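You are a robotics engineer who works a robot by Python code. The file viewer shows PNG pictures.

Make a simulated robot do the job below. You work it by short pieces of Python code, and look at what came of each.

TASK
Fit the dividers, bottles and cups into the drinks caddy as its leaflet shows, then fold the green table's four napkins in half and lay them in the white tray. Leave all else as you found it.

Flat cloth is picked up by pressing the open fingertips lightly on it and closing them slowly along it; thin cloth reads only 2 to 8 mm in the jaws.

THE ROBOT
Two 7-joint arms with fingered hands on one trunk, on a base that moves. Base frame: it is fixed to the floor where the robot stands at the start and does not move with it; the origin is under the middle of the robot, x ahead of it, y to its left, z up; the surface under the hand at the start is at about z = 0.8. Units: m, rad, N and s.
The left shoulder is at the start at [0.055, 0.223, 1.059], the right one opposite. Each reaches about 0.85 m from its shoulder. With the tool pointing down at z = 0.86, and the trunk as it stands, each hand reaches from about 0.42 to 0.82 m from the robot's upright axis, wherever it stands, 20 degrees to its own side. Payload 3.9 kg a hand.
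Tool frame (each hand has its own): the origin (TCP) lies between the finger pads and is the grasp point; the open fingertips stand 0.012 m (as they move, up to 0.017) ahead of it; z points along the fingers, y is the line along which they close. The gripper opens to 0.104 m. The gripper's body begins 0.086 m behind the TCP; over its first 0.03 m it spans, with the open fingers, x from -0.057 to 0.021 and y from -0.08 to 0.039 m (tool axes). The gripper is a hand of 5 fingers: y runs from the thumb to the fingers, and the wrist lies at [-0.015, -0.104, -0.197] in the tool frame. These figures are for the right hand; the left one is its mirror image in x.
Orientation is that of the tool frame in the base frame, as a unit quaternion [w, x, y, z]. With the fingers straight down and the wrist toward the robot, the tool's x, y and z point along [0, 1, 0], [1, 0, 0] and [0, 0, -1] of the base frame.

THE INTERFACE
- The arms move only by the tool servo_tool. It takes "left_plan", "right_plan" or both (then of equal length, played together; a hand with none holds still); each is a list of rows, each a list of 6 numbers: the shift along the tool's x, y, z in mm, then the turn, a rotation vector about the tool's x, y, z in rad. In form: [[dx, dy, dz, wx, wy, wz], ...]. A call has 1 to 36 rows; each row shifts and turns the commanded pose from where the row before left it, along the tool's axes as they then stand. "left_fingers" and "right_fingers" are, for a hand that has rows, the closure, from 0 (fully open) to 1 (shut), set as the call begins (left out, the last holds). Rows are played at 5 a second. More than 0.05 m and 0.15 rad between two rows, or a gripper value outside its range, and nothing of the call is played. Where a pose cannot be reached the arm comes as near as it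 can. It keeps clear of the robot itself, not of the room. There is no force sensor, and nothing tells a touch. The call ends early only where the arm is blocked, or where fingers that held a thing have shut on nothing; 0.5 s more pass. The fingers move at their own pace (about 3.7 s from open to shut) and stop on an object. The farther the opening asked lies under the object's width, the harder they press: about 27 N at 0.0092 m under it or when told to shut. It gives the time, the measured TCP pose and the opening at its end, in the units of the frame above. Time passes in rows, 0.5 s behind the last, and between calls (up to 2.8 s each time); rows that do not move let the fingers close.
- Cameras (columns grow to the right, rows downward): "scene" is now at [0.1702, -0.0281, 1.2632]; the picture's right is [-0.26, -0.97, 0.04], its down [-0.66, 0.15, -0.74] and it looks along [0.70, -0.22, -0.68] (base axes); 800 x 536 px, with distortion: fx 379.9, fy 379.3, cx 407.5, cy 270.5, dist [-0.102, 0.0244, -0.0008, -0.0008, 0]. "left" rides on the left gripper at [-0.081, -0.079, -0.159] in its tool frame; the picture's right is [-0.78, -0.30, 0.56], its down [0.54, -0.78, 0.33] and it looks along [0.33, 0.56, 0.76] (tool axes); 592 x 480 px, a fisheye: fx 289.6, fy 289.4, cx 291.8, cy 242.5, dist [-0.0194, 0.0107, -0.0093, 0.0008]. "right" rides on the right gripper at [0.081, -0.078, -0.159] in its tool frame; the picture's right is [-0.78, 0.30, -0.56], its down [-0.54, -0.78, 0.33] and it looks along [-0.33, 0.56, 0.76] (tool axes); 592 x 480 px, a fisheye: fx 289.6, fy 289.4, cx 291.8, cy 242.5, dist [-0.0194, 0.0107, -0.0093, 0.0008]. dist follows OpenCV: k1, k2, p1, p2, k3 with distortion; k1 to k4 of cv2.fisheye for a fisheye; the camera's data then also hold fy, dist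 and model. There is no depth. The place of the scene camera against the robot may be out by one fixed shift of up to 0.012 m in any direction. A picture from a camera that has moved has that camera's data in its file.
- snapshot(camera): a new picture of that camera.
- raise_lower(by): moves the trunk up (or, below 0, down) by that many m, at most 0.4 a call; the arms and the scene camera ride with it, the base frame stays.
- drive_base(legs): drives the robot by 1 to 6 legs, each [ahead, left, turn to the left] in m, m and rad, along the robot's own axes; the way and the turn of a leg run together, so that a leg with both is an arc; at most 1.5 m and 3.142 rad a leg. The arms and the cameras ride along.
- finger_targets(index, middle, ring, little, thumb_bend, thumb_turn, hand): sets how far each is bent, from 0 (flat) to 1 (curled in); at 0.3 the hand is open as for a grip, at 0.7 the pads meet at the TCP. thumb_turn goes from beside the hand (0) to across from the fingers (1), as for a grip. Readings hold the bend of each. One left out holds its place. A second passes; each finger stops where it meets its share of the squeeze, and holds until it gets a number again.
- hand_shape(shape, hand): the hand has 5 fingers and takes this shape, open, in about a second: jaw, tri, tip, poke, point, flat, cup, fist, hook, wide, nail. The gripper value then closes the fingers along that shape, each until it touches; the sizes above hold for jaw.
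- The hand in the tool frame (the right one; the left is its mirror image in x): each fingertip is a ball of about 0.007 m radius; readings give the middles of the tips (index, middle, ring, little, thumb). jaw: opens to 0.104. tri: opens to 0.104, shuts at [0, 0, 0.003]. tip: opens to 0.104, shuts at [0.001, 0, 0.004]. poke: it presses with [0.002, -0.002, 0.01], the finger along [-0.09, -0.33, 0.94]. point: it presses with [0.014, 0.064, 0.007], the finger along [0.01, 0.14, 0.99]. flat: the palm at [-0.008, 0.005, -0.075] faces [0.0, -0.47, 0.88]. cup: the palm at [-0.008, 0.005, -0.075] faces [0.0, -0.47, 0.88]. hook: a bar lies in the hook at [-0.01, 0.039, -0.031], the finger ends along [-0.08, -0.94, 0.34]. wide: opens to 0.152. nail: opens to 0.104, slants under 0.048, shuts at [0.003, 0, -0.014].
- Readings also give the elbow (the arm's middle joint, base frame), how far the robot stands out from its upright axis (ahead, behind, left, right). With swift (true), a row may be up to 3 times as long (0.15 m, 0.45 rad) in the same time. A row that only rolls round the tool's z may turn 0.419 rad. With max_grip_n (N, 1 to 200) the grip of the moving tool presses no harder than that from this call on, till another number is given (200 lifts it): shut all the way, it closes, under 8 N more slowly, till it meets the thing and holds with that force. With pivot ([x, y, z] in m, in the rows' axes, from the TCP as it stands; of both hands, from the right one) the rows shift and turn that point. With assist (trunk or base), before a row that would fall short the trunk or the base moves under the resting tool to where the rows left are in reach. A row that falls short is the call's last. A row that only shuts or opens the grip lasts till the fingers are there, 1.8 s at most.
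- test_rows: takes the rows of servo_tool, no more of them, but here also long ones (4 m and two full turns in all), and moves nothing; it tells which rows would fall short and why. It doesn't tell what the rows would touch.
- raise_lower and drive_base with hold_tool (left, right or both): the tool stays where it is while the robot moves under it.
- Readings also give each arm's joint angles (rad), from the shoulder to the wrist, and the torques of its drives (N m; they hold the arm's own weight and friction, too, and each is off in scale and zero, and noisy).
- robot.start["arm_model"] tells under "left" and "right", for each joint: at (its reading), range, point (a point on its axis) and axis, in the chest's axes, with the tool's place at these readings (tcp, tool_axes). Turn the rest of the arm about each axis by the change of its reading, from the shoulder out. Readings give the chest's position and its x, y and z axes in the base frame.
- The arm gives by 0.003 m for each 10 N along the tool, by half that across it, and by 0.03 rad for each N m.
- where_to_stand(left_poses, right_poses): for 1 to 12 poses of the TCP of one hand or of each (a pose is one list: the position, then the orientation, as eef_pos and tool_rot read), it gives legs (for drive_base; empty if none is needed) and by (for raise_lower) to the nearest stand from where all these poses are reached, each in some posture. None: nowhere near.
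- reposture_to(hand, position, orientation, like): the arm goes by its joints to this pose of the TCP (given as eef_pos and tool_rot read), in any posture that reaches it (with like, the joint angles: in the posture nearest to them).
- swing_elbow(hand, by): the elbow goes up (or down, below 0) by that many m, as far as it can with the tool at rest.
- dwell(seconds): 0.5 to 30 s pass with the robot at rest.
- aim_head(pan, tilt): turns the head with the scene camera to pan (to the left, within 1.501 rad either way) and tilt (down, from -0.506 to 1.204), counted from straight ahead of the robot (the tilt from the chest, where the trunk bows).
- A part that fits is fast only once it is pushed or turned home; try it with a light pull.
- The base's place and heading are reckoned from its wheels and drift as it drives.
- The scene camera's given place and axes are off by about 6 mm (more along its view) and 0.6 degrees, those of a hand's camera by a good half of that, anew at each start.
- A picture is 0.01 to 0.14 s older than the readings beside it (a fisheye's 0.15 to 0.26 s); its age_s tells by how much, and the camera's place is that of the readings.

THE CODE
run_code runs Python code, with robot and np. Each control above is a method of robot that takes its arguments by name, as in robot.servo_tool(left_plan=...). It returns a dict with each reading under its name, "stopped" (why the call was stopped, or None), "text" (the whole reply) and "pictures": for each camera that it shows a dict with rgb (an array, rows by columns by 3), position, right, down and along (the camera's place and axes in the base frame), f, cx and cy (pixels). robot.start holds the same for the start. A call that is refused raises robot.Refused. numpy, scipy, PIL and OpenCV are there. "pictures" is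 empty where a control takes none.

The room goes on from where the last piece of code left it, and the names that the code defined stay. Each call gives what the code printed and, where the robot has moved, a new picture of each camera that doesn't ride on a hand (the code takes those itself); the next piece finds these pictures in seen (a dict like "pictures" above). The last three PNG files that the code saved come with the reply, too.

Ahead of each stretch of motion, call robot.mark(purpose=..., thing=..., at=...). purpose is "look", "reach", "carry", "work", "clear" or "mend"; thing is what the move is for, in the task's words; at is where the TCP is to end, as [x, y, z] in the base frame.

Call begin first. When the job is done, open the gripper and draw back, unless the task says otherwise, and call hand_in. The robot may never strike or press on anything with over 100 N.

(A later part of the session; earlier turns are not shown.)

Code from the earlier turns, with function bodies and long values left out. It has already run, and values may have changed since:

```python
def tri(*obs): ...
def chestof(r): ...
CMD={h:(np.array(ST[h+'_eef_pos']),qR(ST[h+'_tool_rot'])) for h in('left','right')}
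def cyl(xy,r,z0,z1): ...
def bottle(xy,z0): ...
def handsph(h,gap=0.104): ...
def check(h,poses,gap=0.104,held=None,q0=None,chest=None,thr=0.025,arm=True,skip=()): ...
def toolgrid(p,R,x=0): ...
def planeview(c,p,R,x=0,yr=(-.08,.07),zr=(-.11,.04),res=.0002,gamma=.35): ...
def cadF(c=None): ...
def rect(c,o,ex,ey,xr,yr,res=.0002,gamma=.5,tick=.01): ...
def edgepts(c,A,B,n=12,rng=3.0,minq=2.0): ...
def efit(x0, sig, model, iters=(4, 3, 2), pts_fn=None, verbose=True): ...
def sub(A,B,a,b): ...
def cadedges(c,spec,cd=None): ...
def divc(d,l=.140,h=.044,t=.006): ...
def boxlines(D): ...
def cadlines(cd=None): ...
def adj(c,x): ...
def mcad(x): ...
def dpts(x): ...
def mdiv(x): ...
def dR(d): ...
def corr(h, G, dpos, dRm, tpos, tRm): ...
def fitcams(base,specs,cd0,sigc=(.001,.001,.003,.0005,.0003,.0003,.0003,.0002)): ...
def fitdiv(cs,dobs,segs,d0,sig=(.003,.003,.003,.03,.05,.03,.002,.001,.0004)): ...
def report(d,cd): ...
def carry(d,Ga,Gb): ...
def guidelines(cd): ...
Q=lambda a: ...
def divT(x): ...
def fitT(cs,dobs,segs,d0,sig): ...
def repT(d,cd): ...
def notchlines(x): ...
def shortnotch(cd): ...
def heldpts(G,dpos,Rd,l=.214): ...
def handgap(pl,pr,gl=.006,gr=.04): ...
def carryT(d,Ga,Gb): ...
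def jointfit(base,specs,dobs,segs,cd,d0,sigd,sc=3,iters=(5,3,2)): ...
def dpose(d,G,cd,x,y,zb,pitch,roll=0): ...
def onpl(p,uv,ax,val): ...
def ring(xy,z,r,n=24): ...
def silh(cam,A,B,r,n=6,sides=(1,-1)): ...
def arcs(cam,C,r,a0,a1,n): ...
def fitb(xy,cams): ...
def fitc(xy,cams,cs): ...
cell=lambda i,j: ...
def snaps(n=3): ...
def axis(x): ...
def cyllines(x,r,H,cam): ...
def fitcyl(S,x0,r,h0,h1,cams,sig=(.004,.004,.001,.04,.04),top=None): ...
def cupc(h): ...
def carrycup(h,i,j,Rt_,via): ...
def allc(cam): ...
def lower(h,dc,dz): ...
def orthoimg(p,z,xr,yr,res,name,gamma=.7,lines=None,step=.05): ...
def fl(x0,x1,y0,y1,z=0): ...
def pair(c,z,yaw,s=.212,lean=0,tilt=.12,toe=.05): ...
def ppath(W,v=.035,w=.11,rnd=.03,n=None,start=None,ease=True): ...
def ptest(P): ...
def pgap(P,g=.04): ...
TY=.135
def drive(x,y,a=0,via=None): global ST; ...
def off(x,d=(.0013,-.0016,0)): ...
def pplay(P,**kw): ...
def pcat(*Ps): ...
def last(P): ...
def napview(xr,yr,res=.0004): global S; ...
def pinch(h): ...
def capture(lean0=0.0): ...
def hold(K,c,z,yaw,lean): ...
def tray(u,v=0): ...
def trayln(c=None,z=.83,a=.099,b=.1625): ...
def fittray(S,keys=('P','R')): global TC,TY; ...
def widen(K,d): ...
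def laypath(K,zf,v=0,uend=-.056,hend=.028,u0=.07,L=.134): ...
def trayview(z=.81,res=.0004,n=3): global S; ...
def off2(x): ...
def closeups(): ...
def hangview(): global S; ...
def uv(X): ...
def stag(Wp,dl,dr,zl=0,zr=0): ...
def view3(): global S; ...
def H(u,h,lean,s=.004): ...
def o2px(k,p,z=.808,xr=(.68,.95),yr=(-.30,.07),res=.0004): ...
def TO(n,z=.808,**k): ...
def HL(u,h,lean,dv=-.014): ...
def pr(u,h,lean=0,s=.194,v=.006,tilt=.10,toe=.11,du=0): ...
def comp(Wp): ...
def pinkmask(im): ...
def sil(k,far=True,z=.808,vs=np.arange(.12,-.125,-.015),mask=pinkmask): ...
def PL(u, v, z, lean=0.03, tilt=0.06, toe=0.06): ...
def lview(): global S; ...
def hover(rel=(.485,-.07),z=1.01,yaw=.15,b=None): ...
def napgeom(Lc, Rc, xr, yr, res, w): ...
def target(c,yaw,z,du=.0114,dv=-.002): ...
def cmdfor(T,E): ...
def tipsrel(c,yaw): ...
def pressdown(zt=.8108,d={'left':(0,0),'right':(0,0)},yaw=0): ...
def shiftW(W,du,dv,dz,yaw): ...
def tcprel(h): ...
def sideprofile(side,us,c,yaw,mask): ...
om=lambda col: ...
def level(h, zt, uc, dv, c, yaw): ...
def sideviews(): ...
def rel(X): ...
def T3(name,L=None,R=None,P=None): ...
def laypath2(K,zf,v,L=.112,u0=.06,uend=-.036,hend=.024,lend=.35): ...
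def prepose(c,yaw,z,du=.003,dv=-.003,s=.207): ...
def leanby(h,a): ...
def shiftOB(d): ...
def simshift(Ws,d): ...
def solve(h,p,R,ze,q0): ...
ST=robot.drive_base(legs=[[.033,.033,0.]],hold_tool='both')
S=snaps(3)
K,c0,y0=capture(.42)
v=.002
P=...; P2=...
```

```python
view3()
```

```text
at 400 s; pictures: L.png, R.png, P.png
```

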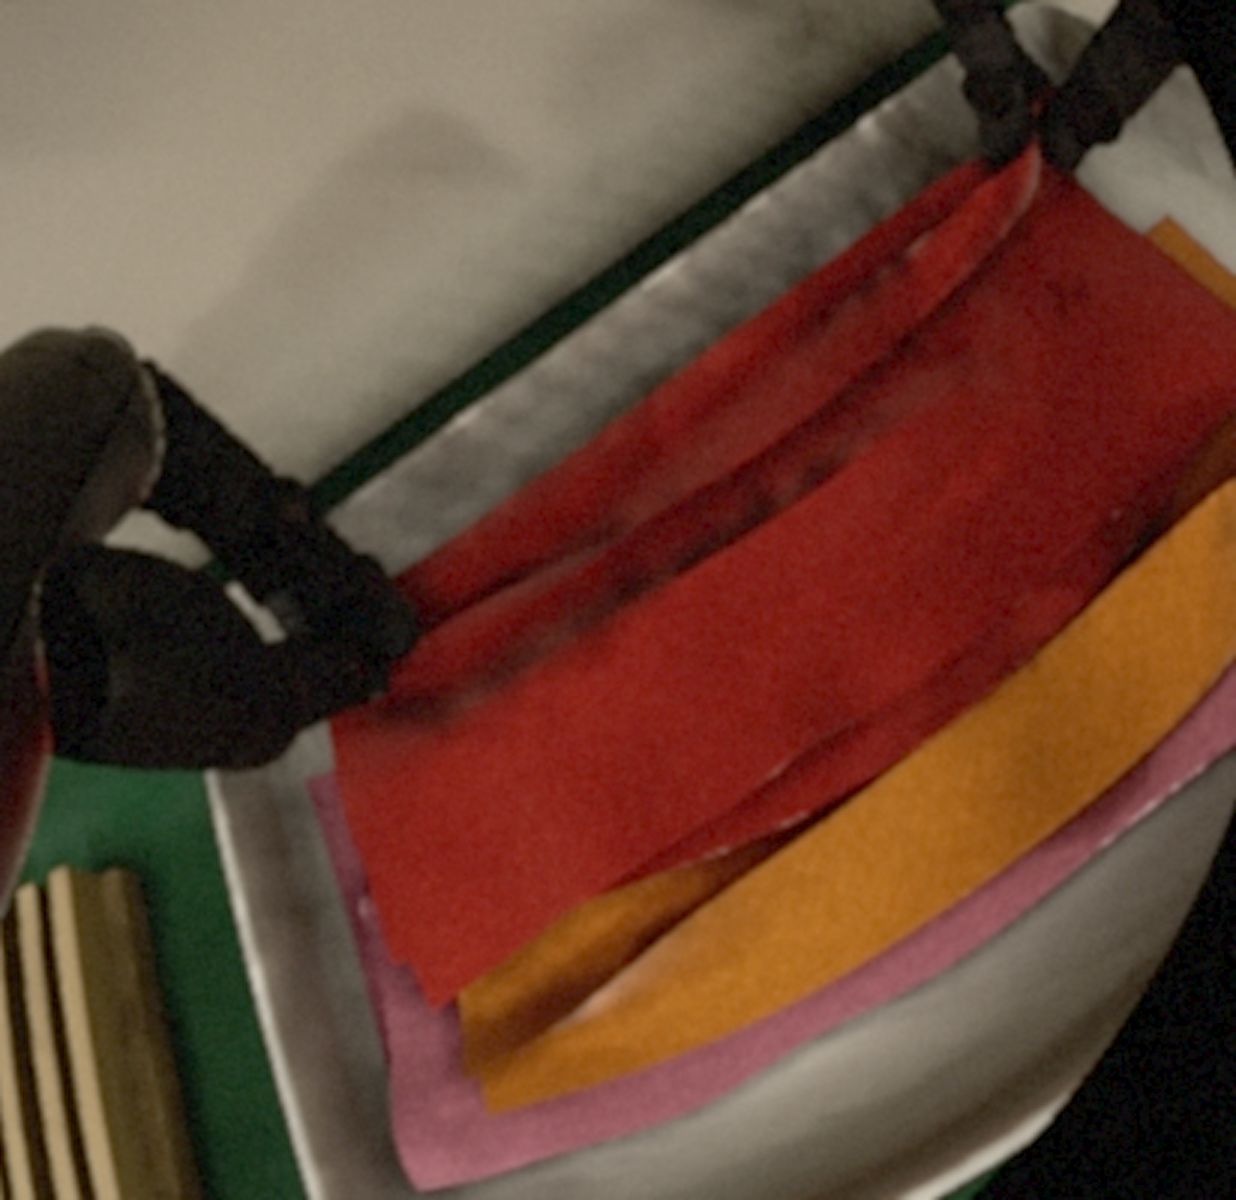

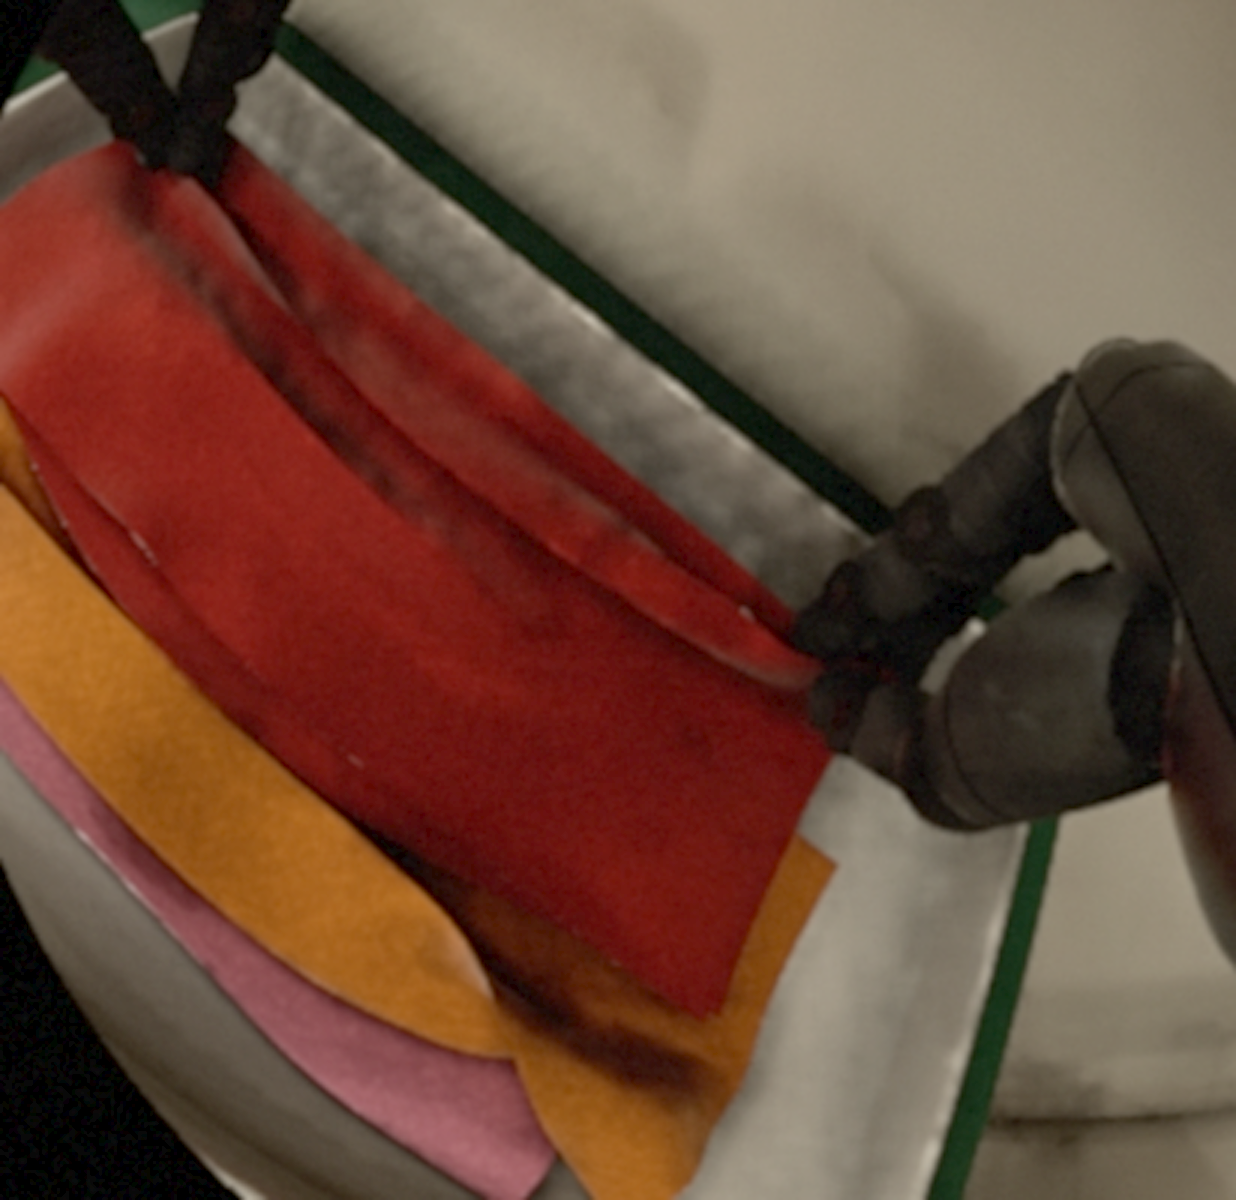

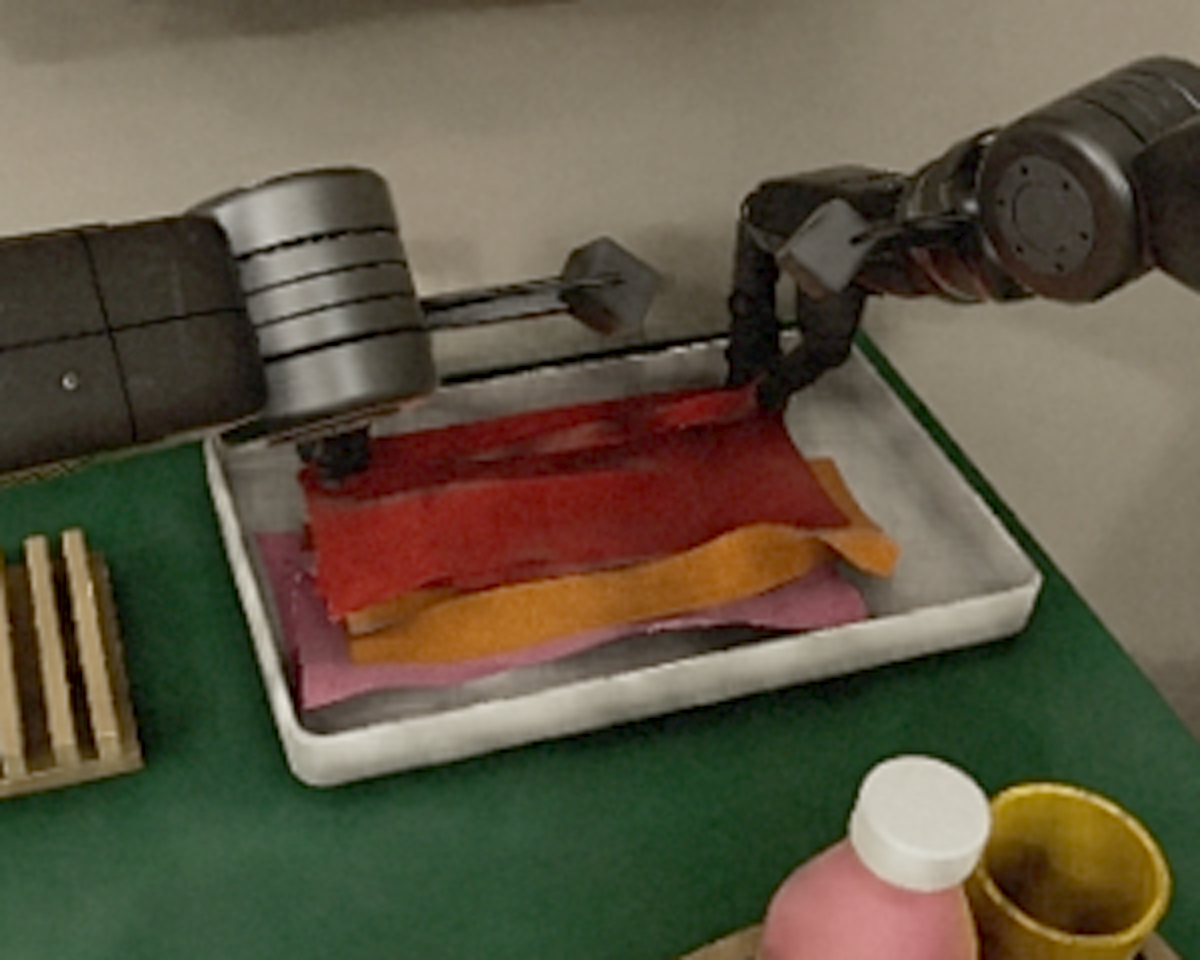

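```python
W=[hold(K,tray(.064,.004),.846,TY,.22),hold(K,tray(.062,.004),.868,TY,.26),hold(K,tray(.01,.004),.905,TY,.3)]
P=ppath(W,v=.014,w=.06,rnd=.01)
check('left',P['left'],gap=.025,thr=.03,skip=('table',));check('right',P['right'],gap=.025,thr=.03,skip=('table',)); t_=ptest(P); print(t_[:60]); assert t_.startswith('every')
robot.mark(purpose='clear',thing='red napkin',at=P['right'][-1][0].tolist())
try:
    pplay({h:[CMD[h]] for h in CMD},lf=.81,rf=.81,max_grip_n=14,quiet=True)
except RuntimeError as e: print('stop',e)
print({k:ST[k] for k in ST if 'fingertips' in k or 'gap' in k})
pplay({h:P[h][:5] for h in P})
```

```text
left 9 rows; close: {('tray', 'fing'): (0.012, 0)} ik err 0.0000 q [ 1.91  0.15 -1.78  1.48  0.8  -1.29  1.61] elbow [0.5489 0.3075 1.1106]
right 9 rows; close: {('wall', 'fing'): (0.0163, 1), ('tray', 'fing'): (0.0079, 0)} ik err 0.0040 q [-0.81  2.47  0.6   1.5   1.55 -0.2   0.66] elbow [ 0.4548 -0.3661  1.1913]
every row is in reach
left fingertips at the last pose, as n
{'left_finger_gap': 0.0217, 'left_fingertips': [[-0.0089, 0.0176, 0.0043], [0.0096, 0.0171, 0.0033], [0.0251, -0.0072, -0.0557], [0.0366, -0.0077, -0.0625], [-0.0002, -0.0181, 0.0022]], 'right_finger_gap': 0.0198, 'right_fingertips': [[0.009, 0.0167, 0.0035], [-0.0088, 0.0169, 0.004], [-0.0256, -0.0065, -0.0551], [-0.037, -0.0082, -0.0622], [0.0002, -0.0182, 0.0025]]}
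left pos [0.8425 0.02   0.8837] err mm [-0.5 -3.5 -1. ] rot err [-0.004  0.01  -0.005] gap 0.0217 elbow [0.55, 0.298, 1.096] 
   q [1.866, 0.126, -1.801, 1.328, 0.822, -1.18, 1.536] tq [19.65, -0.15, 4.89, -1.39, -0.98, -0.07, -0.18]
right pos [ 0.8842 -0.1865  0.8855] err mm [-0.7 -1.3  1.1] rot err [ 0.003  0.004 -0.006] gap 0.0198 elbow [0.478, -0.357, 1.155] 
   q [-0.983, 2.489, 0.782, 1.328, 1.73, -0.284, 0.41] tq [18.05, 2.73, 6.02, -2.96, -0.22, 0.95, 0.08]
at 403 s; pictures: scene
```

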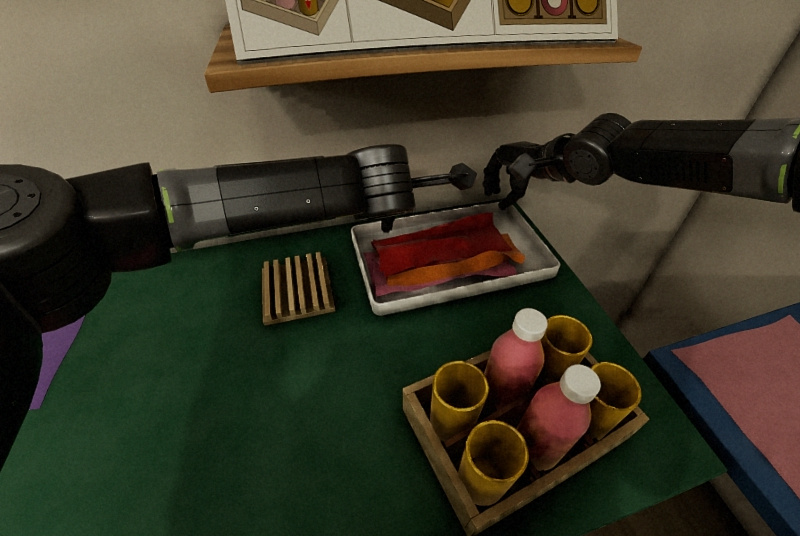

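```python
view3()
```

```text
at 403 s; pictures: L.png, R.png, P.png
```

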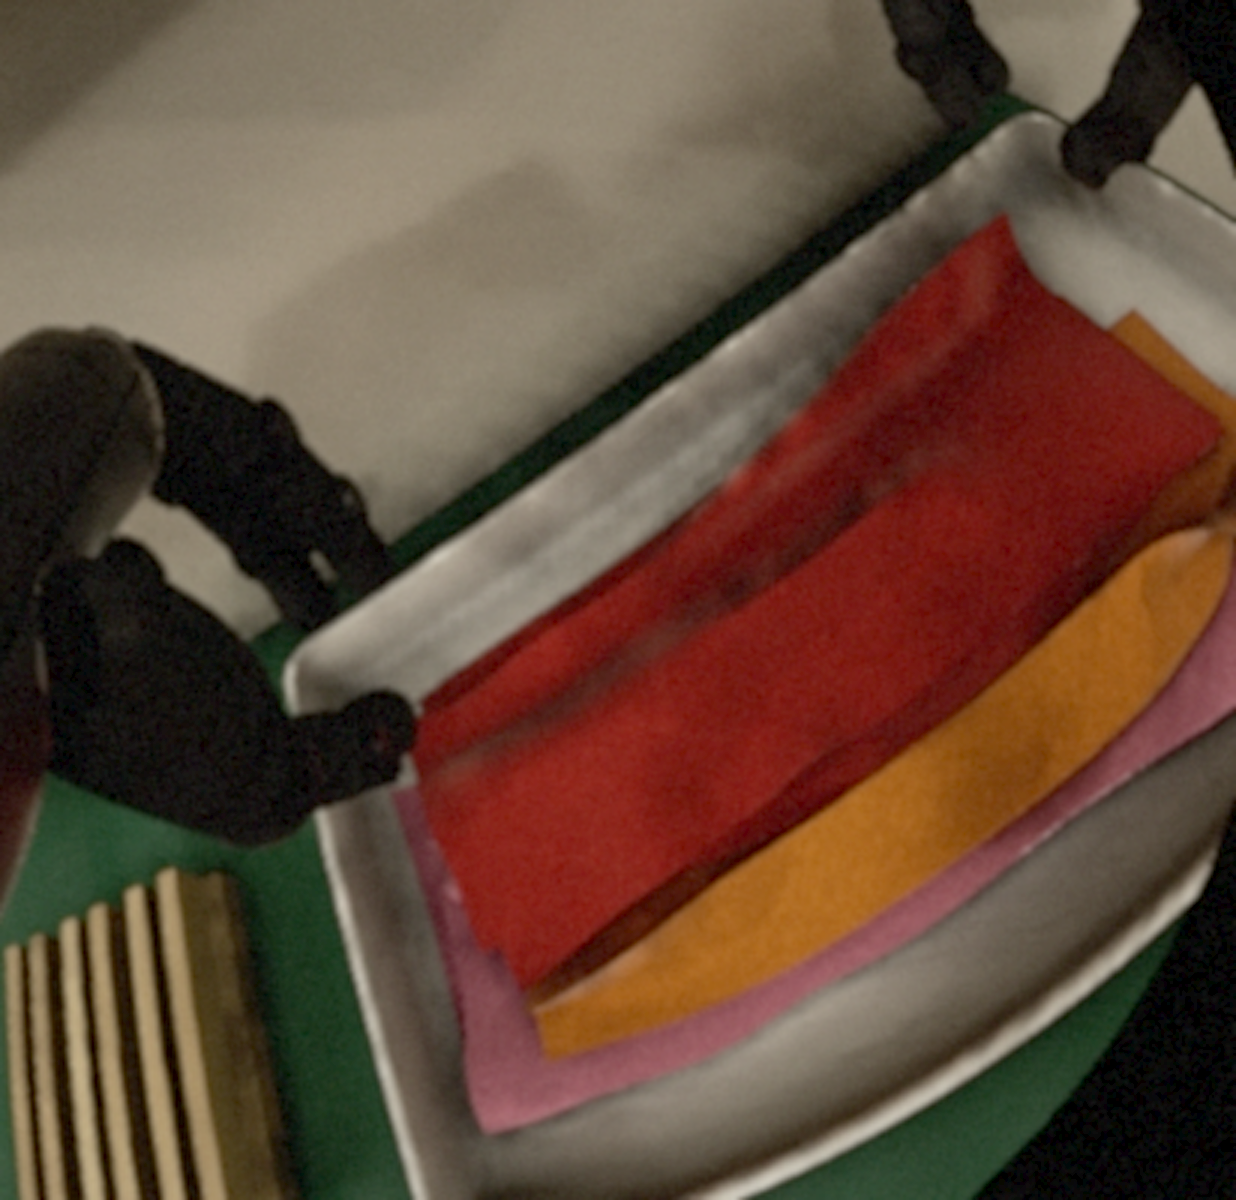

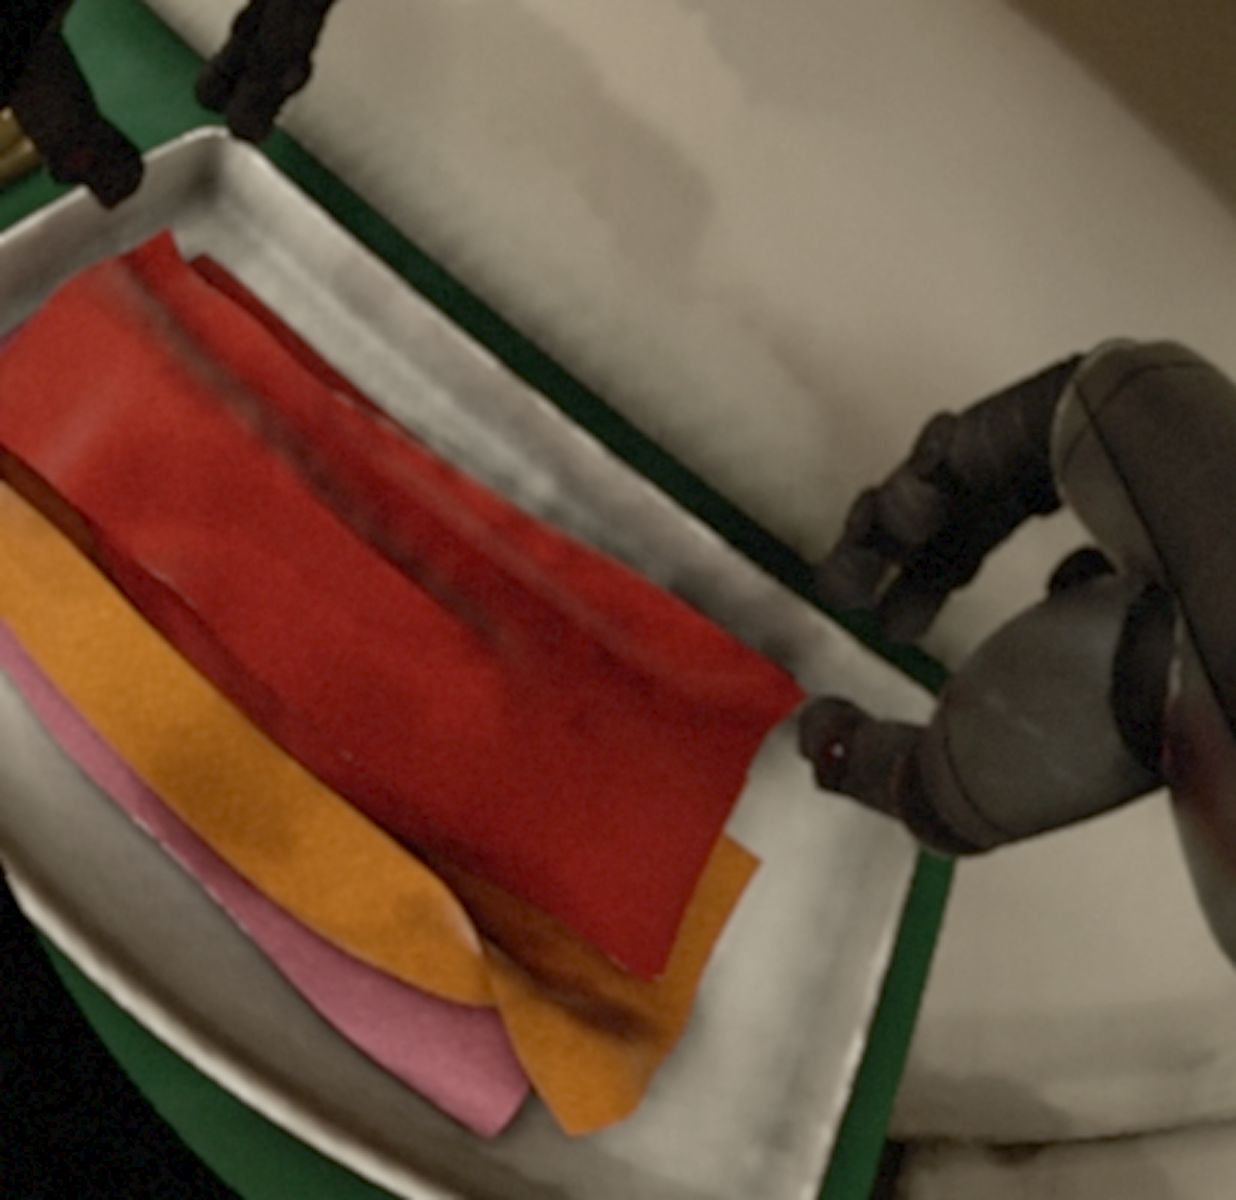

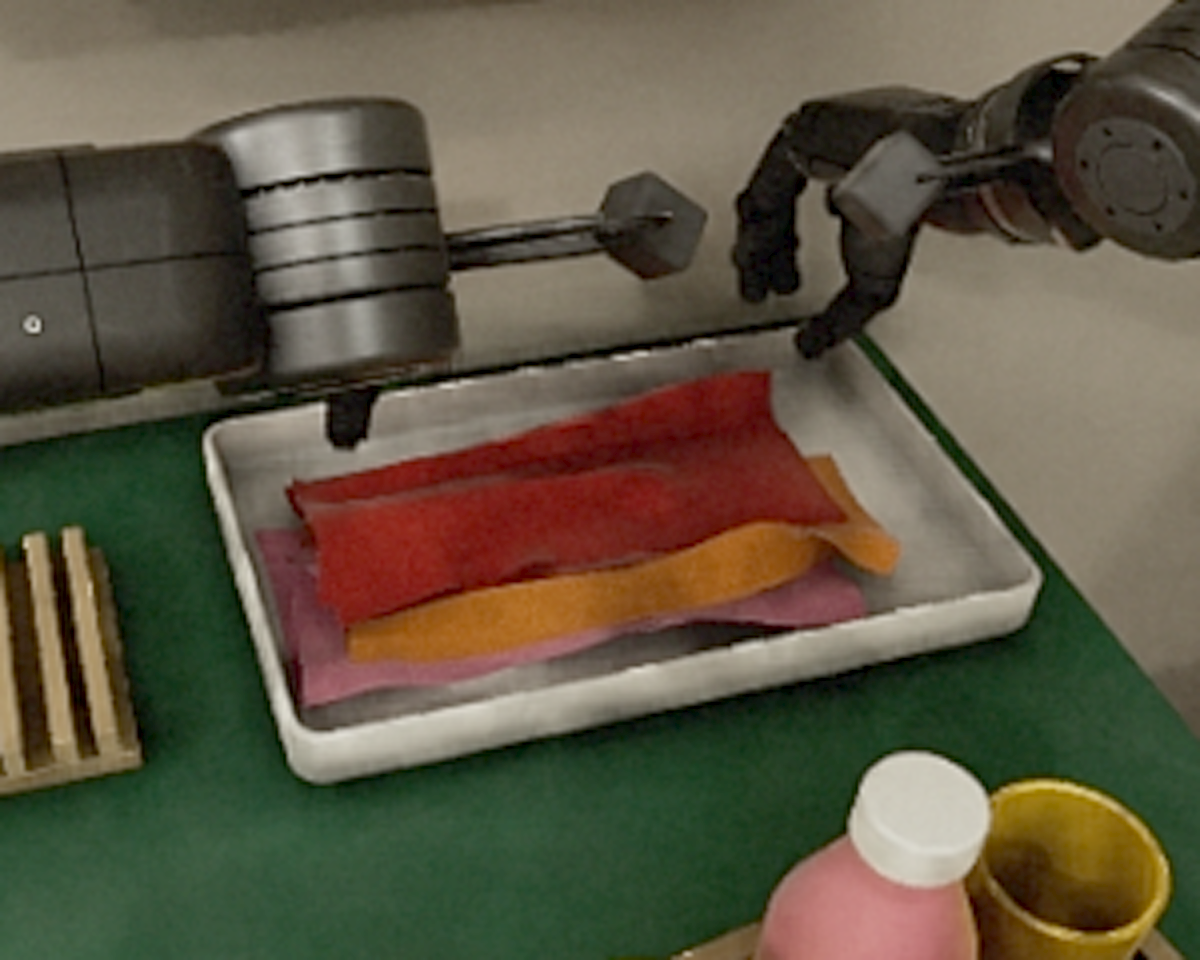

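```python
trayview(.82)
print(uv(pinch('left')),uv(pinch('right')))
```

```text
[0.0407 0.1092 0.8807] [ 0.0464 -0.1011  0.8823]
at 403 s; pictures: o2.png, o1.png
```

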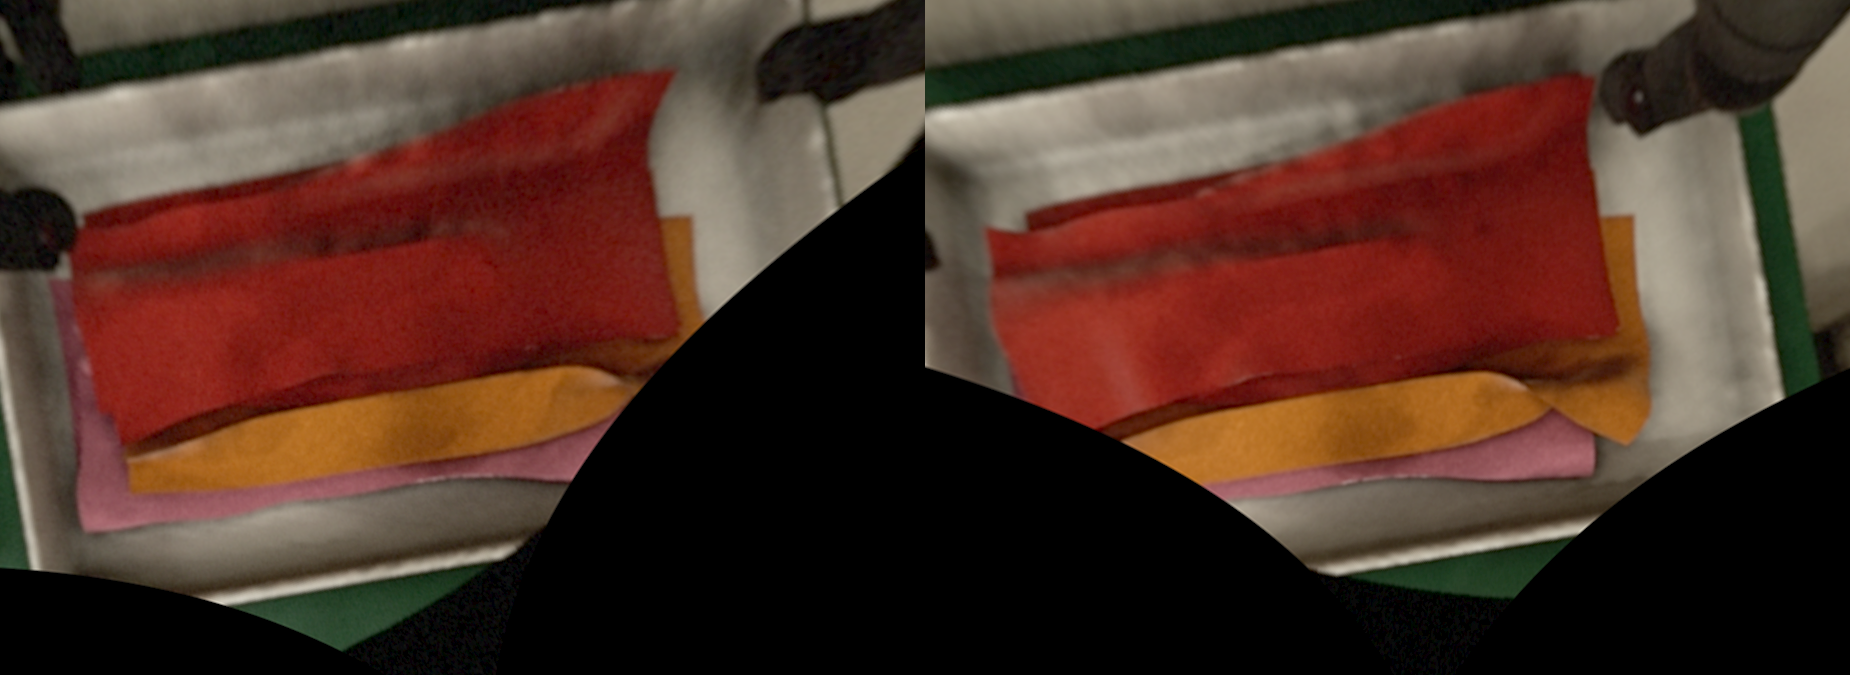

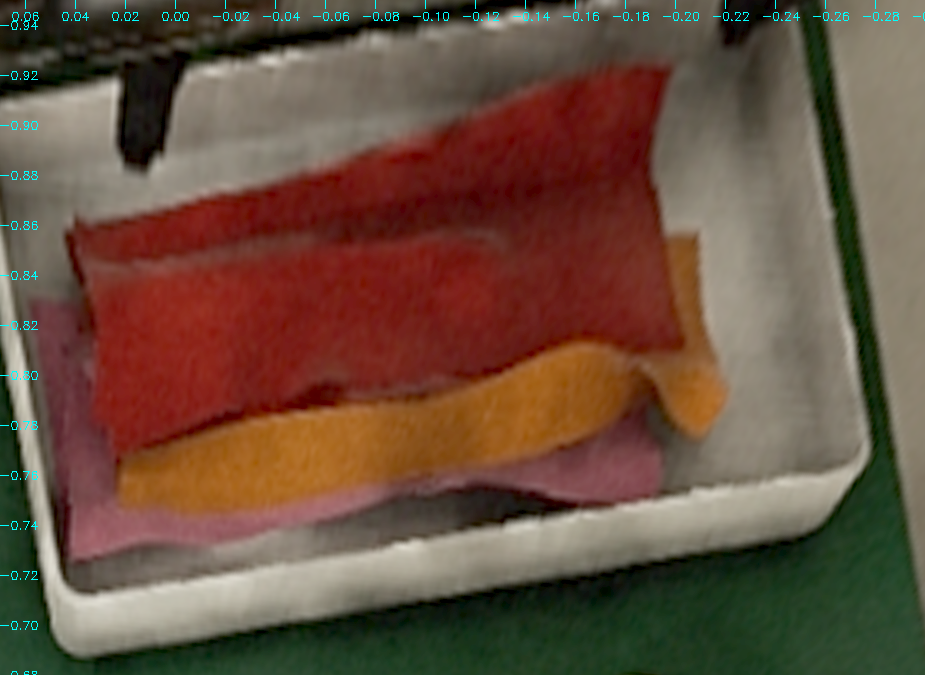

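```python
w=925
def TT(n,L=None,R=None,P=None,z=.82):
    k={}
    if L: k['L']=L
    if R: k['R']=(R[0]-w,R[1])
    if P: k['P']=P
    return TO(n,z,**k)
TT('red near R',(679,336),(1618,333),(682,348)); TT('red far R',(676,71),(1595,77),(670,66)); TT('red near L1',(128,445),None,(117,458)); TT('red near L2',(100,415),None,(97,428))
TT('red far L',(76,232),(987,228),(65,230)); TT('red far L low',(86,215),(1028,213),(78,216))
TT('or FR',(691,217),(1634,216),(698,233)); TT('or crest R',(575,366),(1483,372),(590,342)); TT('or left top',(128,460),None,(120,462)); TT('or left bot',(130,492),None,(120,500))
TT('pink NL',(85,531),None,(73,560))
# silhouette heights of the crest: hand camera from above vs scene camera
def sil(Lp,Ppts):
    best=[]
    for q in np.concatenate([np.linspace(Ppts[i],Ppts[i+1],15) for i in range(len(Ppts)-1)]):
        X,e=tri((S['L'],o2px('L',Lp,.82)),(S['P'],o2px('P',q,.82))); best.append((np.abs(np.array(e)).max(),uv(X).round(4)))
    print(Lp,min(best,key=lambda x:x[0]))
Pc=[(120,462),(200,432),(280,410),(350,400),(420,392),(500,365),(585,342),(650,365)]
for Lp in[(200,436),(280,412),(360,395),(440,381),(520,370)]: sil(Lp,Pc)
Pb=[(120,500),(200,511),(280,505),(350,488),(420,472),(500,455),(585,432),(640,395)]
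for Lp in[(200,491),(280,484),(360,472),(440,460),(520,443)]: sil(Lp,Pb)
```

```text
red near R [-0.0208 -0.1122  0.8108] [array([ 0.1, -0.8]), array([-1.3, -1.1]), array([0.5, 0.2])]
red far R [ 0.075  -0.1156  0.8262] [array([0.1, 0.5]), array([-0.1, -1.3]), array([0.6, 0.1])]
red near L1 [-0.0269  0.1234  0.8123] [array([-0.6, -0.2]), array([0.3, 0.2])]
red near L2 [-0.0145  0.1306  0.8147] [array([1. , 0.4]), array([-0.4, -0.3])]
red far L [0.0596 0.1291 0.8198] [array([-3.1,  0.4]), array([0.4, 1.9]), array([ 0.6, -0. ])]
red far L low [0.071  0.1228 0.8119] [array([ 0.9, -1.4]), array([-0.3, -1.9]), array([0.2, 1. ])]
or FR [ 0.0295 -0.1296  0.8059] [array([ 0.6, -0.3]), array([-0.4, -1.3]), array([0.2, 0.3])]
or crest R [-0.0341 -0.0552  0.8353] [array([ 2.9, -0.7]), array([2.2, 2.2]), array([-2.4, -0. ])]
or left top [-0.0339  0.1231  0.8171] [array([-1.4, -0.4]), array([0.6, 0.4])]
or left bot [-0.0465  0.1253  0.8147] [array([-1.2, -0.3]), array([0.5, 0.3])]
pink NL [-0.0594  0.1483  0.8076] [array([1. , 0.3]), array([-0.4, -0.3])]
(200, 436) (np.float64(0.5), array([-0.0309,  0.091 ,  0.8215]))
(280, 412) (np.float64(0.2), array([-0.0269,  0.058 ,  0.8209]))
(360, 395) (np.float64(0.3), array([-0.025 ,  0.0248,  0.818 ]))
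(440, 381) (np.float64(0.5), array([-0.0244, -0.0077,  0.817 ]))
(520, 370) (np.float64(0.4), array([-0.0282, -0.0366,  0.8259]))
(200, 491) (np.float64(0.7), array([-0.0506,  0.0977,  0.8103]))
(280, 484) (np.float64(0.5), array([-0.0538,  0.0634,  0.8097]))
(360, 472) (np.float64(0.3), array([-0.0546,  0.0301,  0.8124]))
(440, 460) (np.float64(0.4), array([-0.0559, -0.0026,  0.8157]))
(520, 443) (np.float64(0.3), array([-0.0547, -0.0357,  0.8165]))
at 403 s; pictures: none, as the robot has not moved
```

```python
b=np.array(ST['robot x, y, heading']); ch=chestof(ST); tgt=np.array([.058,.762])
for h in CMD:
    for f in(.05,.1,.2,.3,.4,.5,.7,1):
        d=np.r_[(tgt-b[:2])*f,0]
        check(h,[(CMD[h][0]+d,CMD[h][1])],gap=.022,thr=.045,chest=(ch[0]+d,ch[1]),skip=('table',))
```

```text
left 1 rows; close: {('tray', 'thumb'): (0.0405, 0)} ik err 0.0000 q [ 1.87  0.13 -1.81  1.33  0.81 -1.18  1.54] elbow [0.5462 0.3341 1.095 ]
left 1 rows; close: {} ik err 0.0000 q [ 1.87  0.13 -1.81  1.33  0.81 -1.18  1.54] elbow [0.5407 0.3695 1.095 ]
left 1 rows; close: {('rack', 'thumb'): (0.0409, 0)} ik err 0.0000 q [ 1.87  0.13 -1.81  1.33  0.81 -1.18  1.54] elbow [0.5296 0.4405 1.095 ]
left 1 rows; close: {('rack', 'thumb'): (0.0412, 0)} ik err 0.0000 q [ 1.87  0.13 -1.81  1.33  0.81 -1.18  1.54] elbow [0.5185 0.5115 1.095 ]
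left 1 rows; close: {} ik err 0.0000 q [ 1.87  0.13 -1.81  1.33  0.81 -1.18  1.54] elbow [0.5074 0.5825 1.095 ]
left 1 rows; close: {} ik err 0.0000 q [ 1.87  0.13 -1.81  1.33  0.81 -1.18  1.54] elbow [0.4963 0.6535 1.095 ]
left 1 rows; close: {} ik err 0.0000 q [ 1.87  0.13 -1.81  1.33  0.81 -1.18  1.54] elbow [0.4741 0.7955 1.095 ]
left 1 rows; close: {} ik err 0.0000 q [ 1.87  0.13 -1.81  1.33  0.81 -1.18  1.54] elbow [0.4408 1.0085 1.095 ]
right 1 rows; close: {('wall', 'fing'): (0.0414, 0)} ik err 0.0000 q [-1.    2.49  0.79  1.32  1.74 -0.28  0.39] elbow [ 0.4752 -0.3218  1.1507]
right 1 rows; close: {('wall', 'fing'): (0.0428, 0)} ik err 0.0000 q [-1.    2.49  0.79  1.32  1.74 -0.28  0.39] elbow [ 0.4697 -0.2863  1.1507]
right 1 rows; close: {} ik err 0.0000 q [-1.    2.49  0.79  1.32  1.74 -0.28  0.39] elbow [ 0.4586 -0.2154  1.1507]
right 1 rows; close: {} ik err 0.0000 q [-1.    2.49  0.79  1.32  1.74 -0.28  0.39] elbow [ 0.4475 -0.1444  1.1507]
right 1 rows; close: {('tray', 'thumb'): (0.0448, 0)} ik err 0.0000 q [-1.    2.49  0.79  1.32  1.74 -0.28  0.39] elbow [ 0.4364 -0.0734  1.1507]
right 1 rows; close: {('rack', 'thumb'): (0.0407, 0)} ik err 0.0000 q [-1.    2.49  0.79  1.32  1.74 -0.28  0.39] elbow [ 0.4253 -0.0024  1.1507]
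right 1 rows; close: {} ik err 0.0000 q [-1.    2.49  0.79  1.32  1.74 -0.28  0.39] elbow [0.4031 0.1396 1.1507]
right 1 rows; close: {} ik err 0.0000 q [-1.    2.49  0.79  1.32  1.74 -0.28  0.39] elbow [0.3699 0.3526 1.1507]
at 403 s; pictures: none, as the robot has not moved
```

```python
robot.mark(purpose='reach',thing='purple napkin',at=[.71,.535,.813])
drive(.055,.77,0)
```

```text
None [0.0664, 0.7736, 0.001] [0.0844, 0.7715, 1.0619]
left pos [0.7371 0.7418 0.8832] err mm [-0.5 -3.5 -1. ] rot err [-0.004  0.01  -0.005] gap 0.0217 elbow [0.444, 1.02, 1.096] 
   q [1.866, 0.124, -1.801, 1.326, 0.824, -1.18, 1.536] tq [20.15, 0.48, 4.41, -0.57, -1.08, -0.12, -0.11]
right pos [0.7795 0.5357 0.8844] err mm [-0.7 -1.3  1.1] rot err [ 0.003  0.004 -0.006] gap 0.0198 elbow [0.373, 0.364, 1.154] 
   q [-0.984, 2.487, 0.782, 1.328, 1.73, -0.283, 0.41] tq [18.7, 2.53, 6.11, -2.97, -0.22, 0.98, 0.11]
at 408 s; pictures: scene
```

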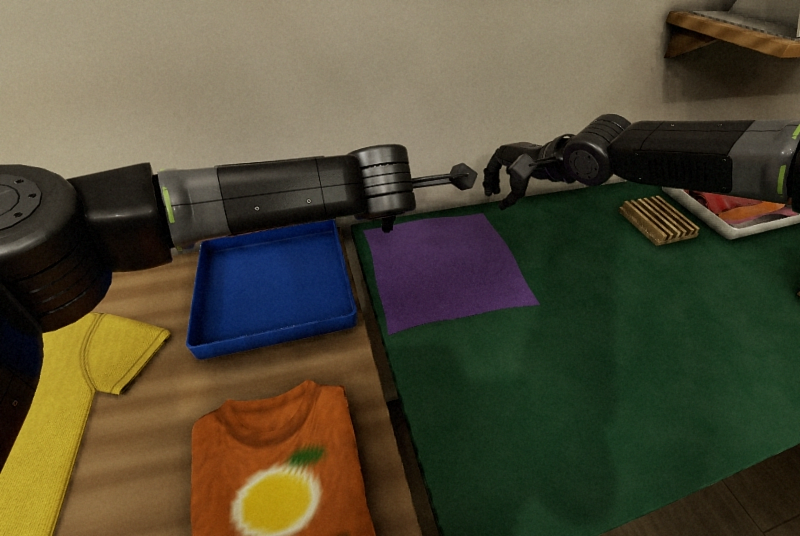

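```python
xr=(.52,.88);yr=(.46,.82)
napview(xr,yr,.0005)
```

```text
at 408 s; pictures: o2.png, o1.png
```

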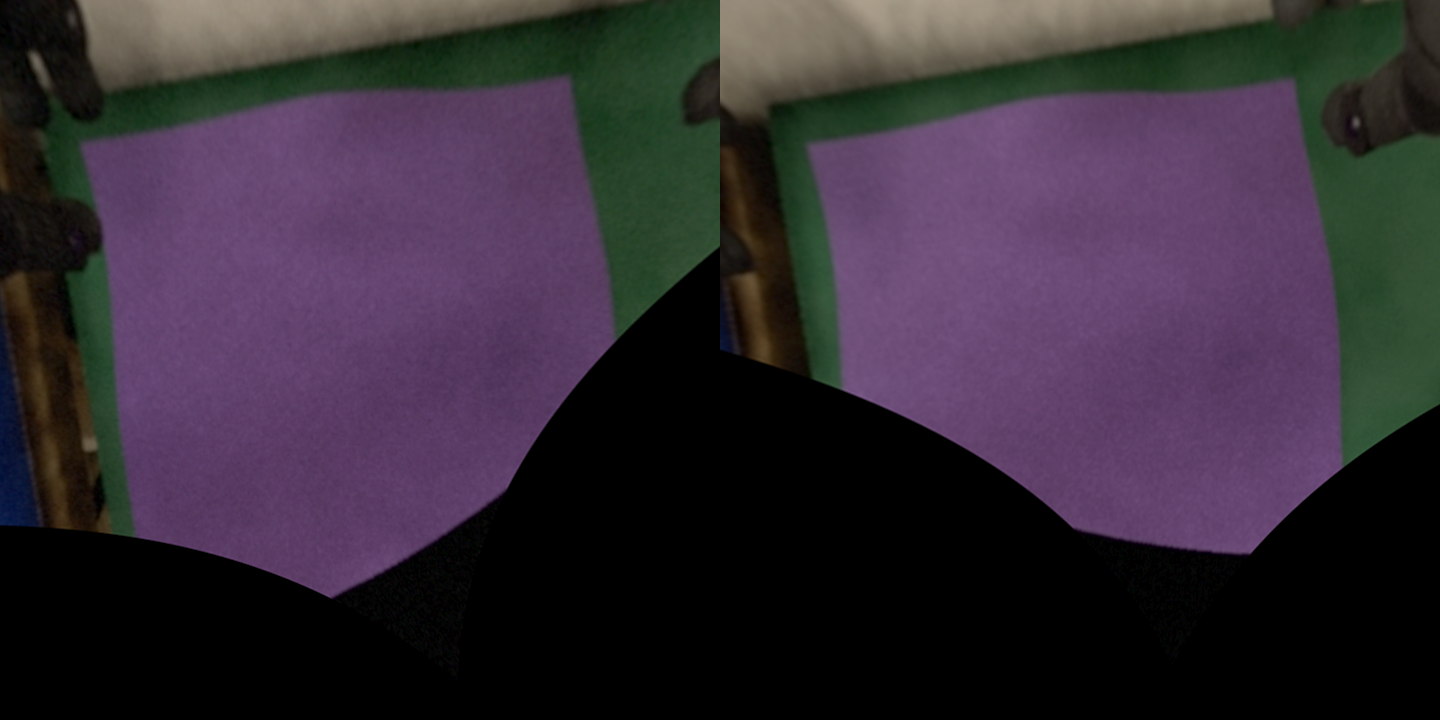

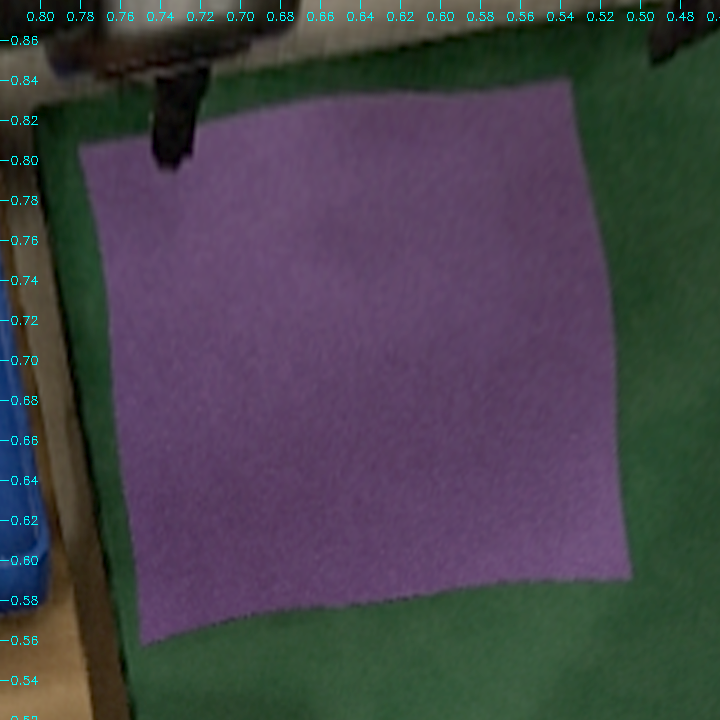

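```python
c=np.array([.7005,.6404]); yaw=.129
A=prepose(c,yaw,.823,du=.005,dv=-.001)
P=ppath([prepose(c,yaw,.848,du=.008,dv=-.001),A],v=.015,w=.05,rnd=.02)
t_=ptest(P); print(len(P['left']),pgap(P,.07),t_[:60]); assert t_.startswith('every')
robot.mark(purpose='reach',thing='purple napkin',at=[float(x) for x in A['right'][0]-[0,0,.011]])
pplay(P,lf=.36,rf=.36,max_grip_n=200)
tipsrel(c,yaw); print({k:ST[k] for k in ST if 'fingertips' in k or 'gap' in k})
```

```text
9 0.0218 every row is in reach
left fingertips at the last pose, as n
left pos [0.6906 0.7396 0.8225] err mm [-1.7 -3.1 -0.5] rot err [-0.007  0.01  -0.005] gap 0.0653 elbow [0.445, 1.033, 1.069] 
   q [1.782, 0.164, -1.765, 1.346, 1.028, -1.147, 1.393] tq [19.38, 0.71, 4.92, -0.73, -0.83, 0.18, -0.18]
right pos [0.7175 0.5374 0.8243] err mm [-1.4 -0.   1.3] rot err [ 0.001  0.003 -0.006] gap 0.066 elbow [0.375, 0.369, 1.158] 
   q [-0.97, 2.508, 0.703, 1.429, 1.768, -0.454, 0.529] tq [17.34, 2.1, 6.0, -3.38, -0.19, 0.7, 0.04]
left [array([0.0417, 0.0863, 0.8189]), array([0.0435, 0.1041, 0.8178]), array([-0.0374,  0.1035,  0.8191])]
right [array([ 0.0424, -0.091 ,  0.8206]), array([ 0.0444, -0.1089,  0.8191]), array([-0.037 , -0.1086,  0.8215])]
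{'left_finger_gap': 0.0653, 'left_fingertips': [[-0.0086, 0.04, 0.0044], [0.0094, 0.0398, 0.0043], [0.0251, -0.0072, -0.0557], [0.0366, -0.0077, -0.0625], [-0.0006, -0.0405, 0.0032]], 'right_finger_gap': 0.066, 'right_fingertips': [[0.009, 0.04, 0.0043], [-0.0091, 0.0401, 0.0047], [-0.0256, -0.0065, -0.0551], [-0.037, -0.0082, -0.0622], [-0.0002, -0.0408, 0.0028]]}
at 410 s; pictures: scene
```

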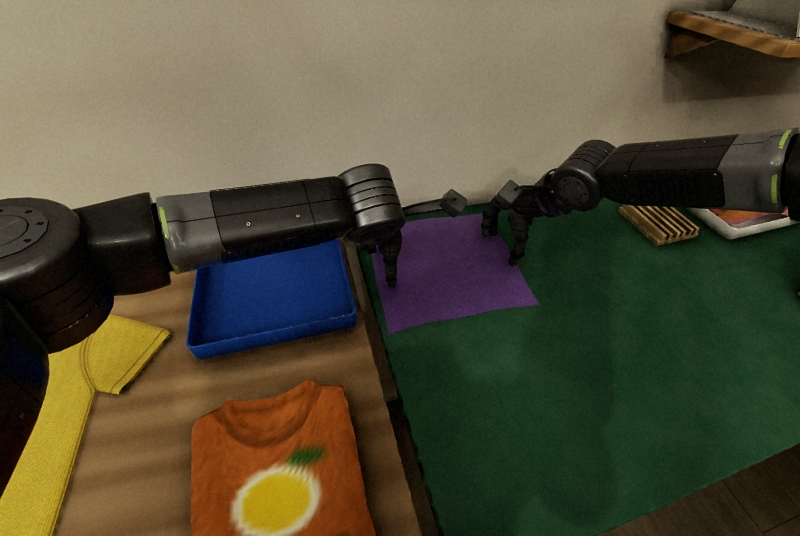

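```python
napview(xr,yr,.0005)
```

```text
at 410 s; pictures: o2.png, o1.png
```

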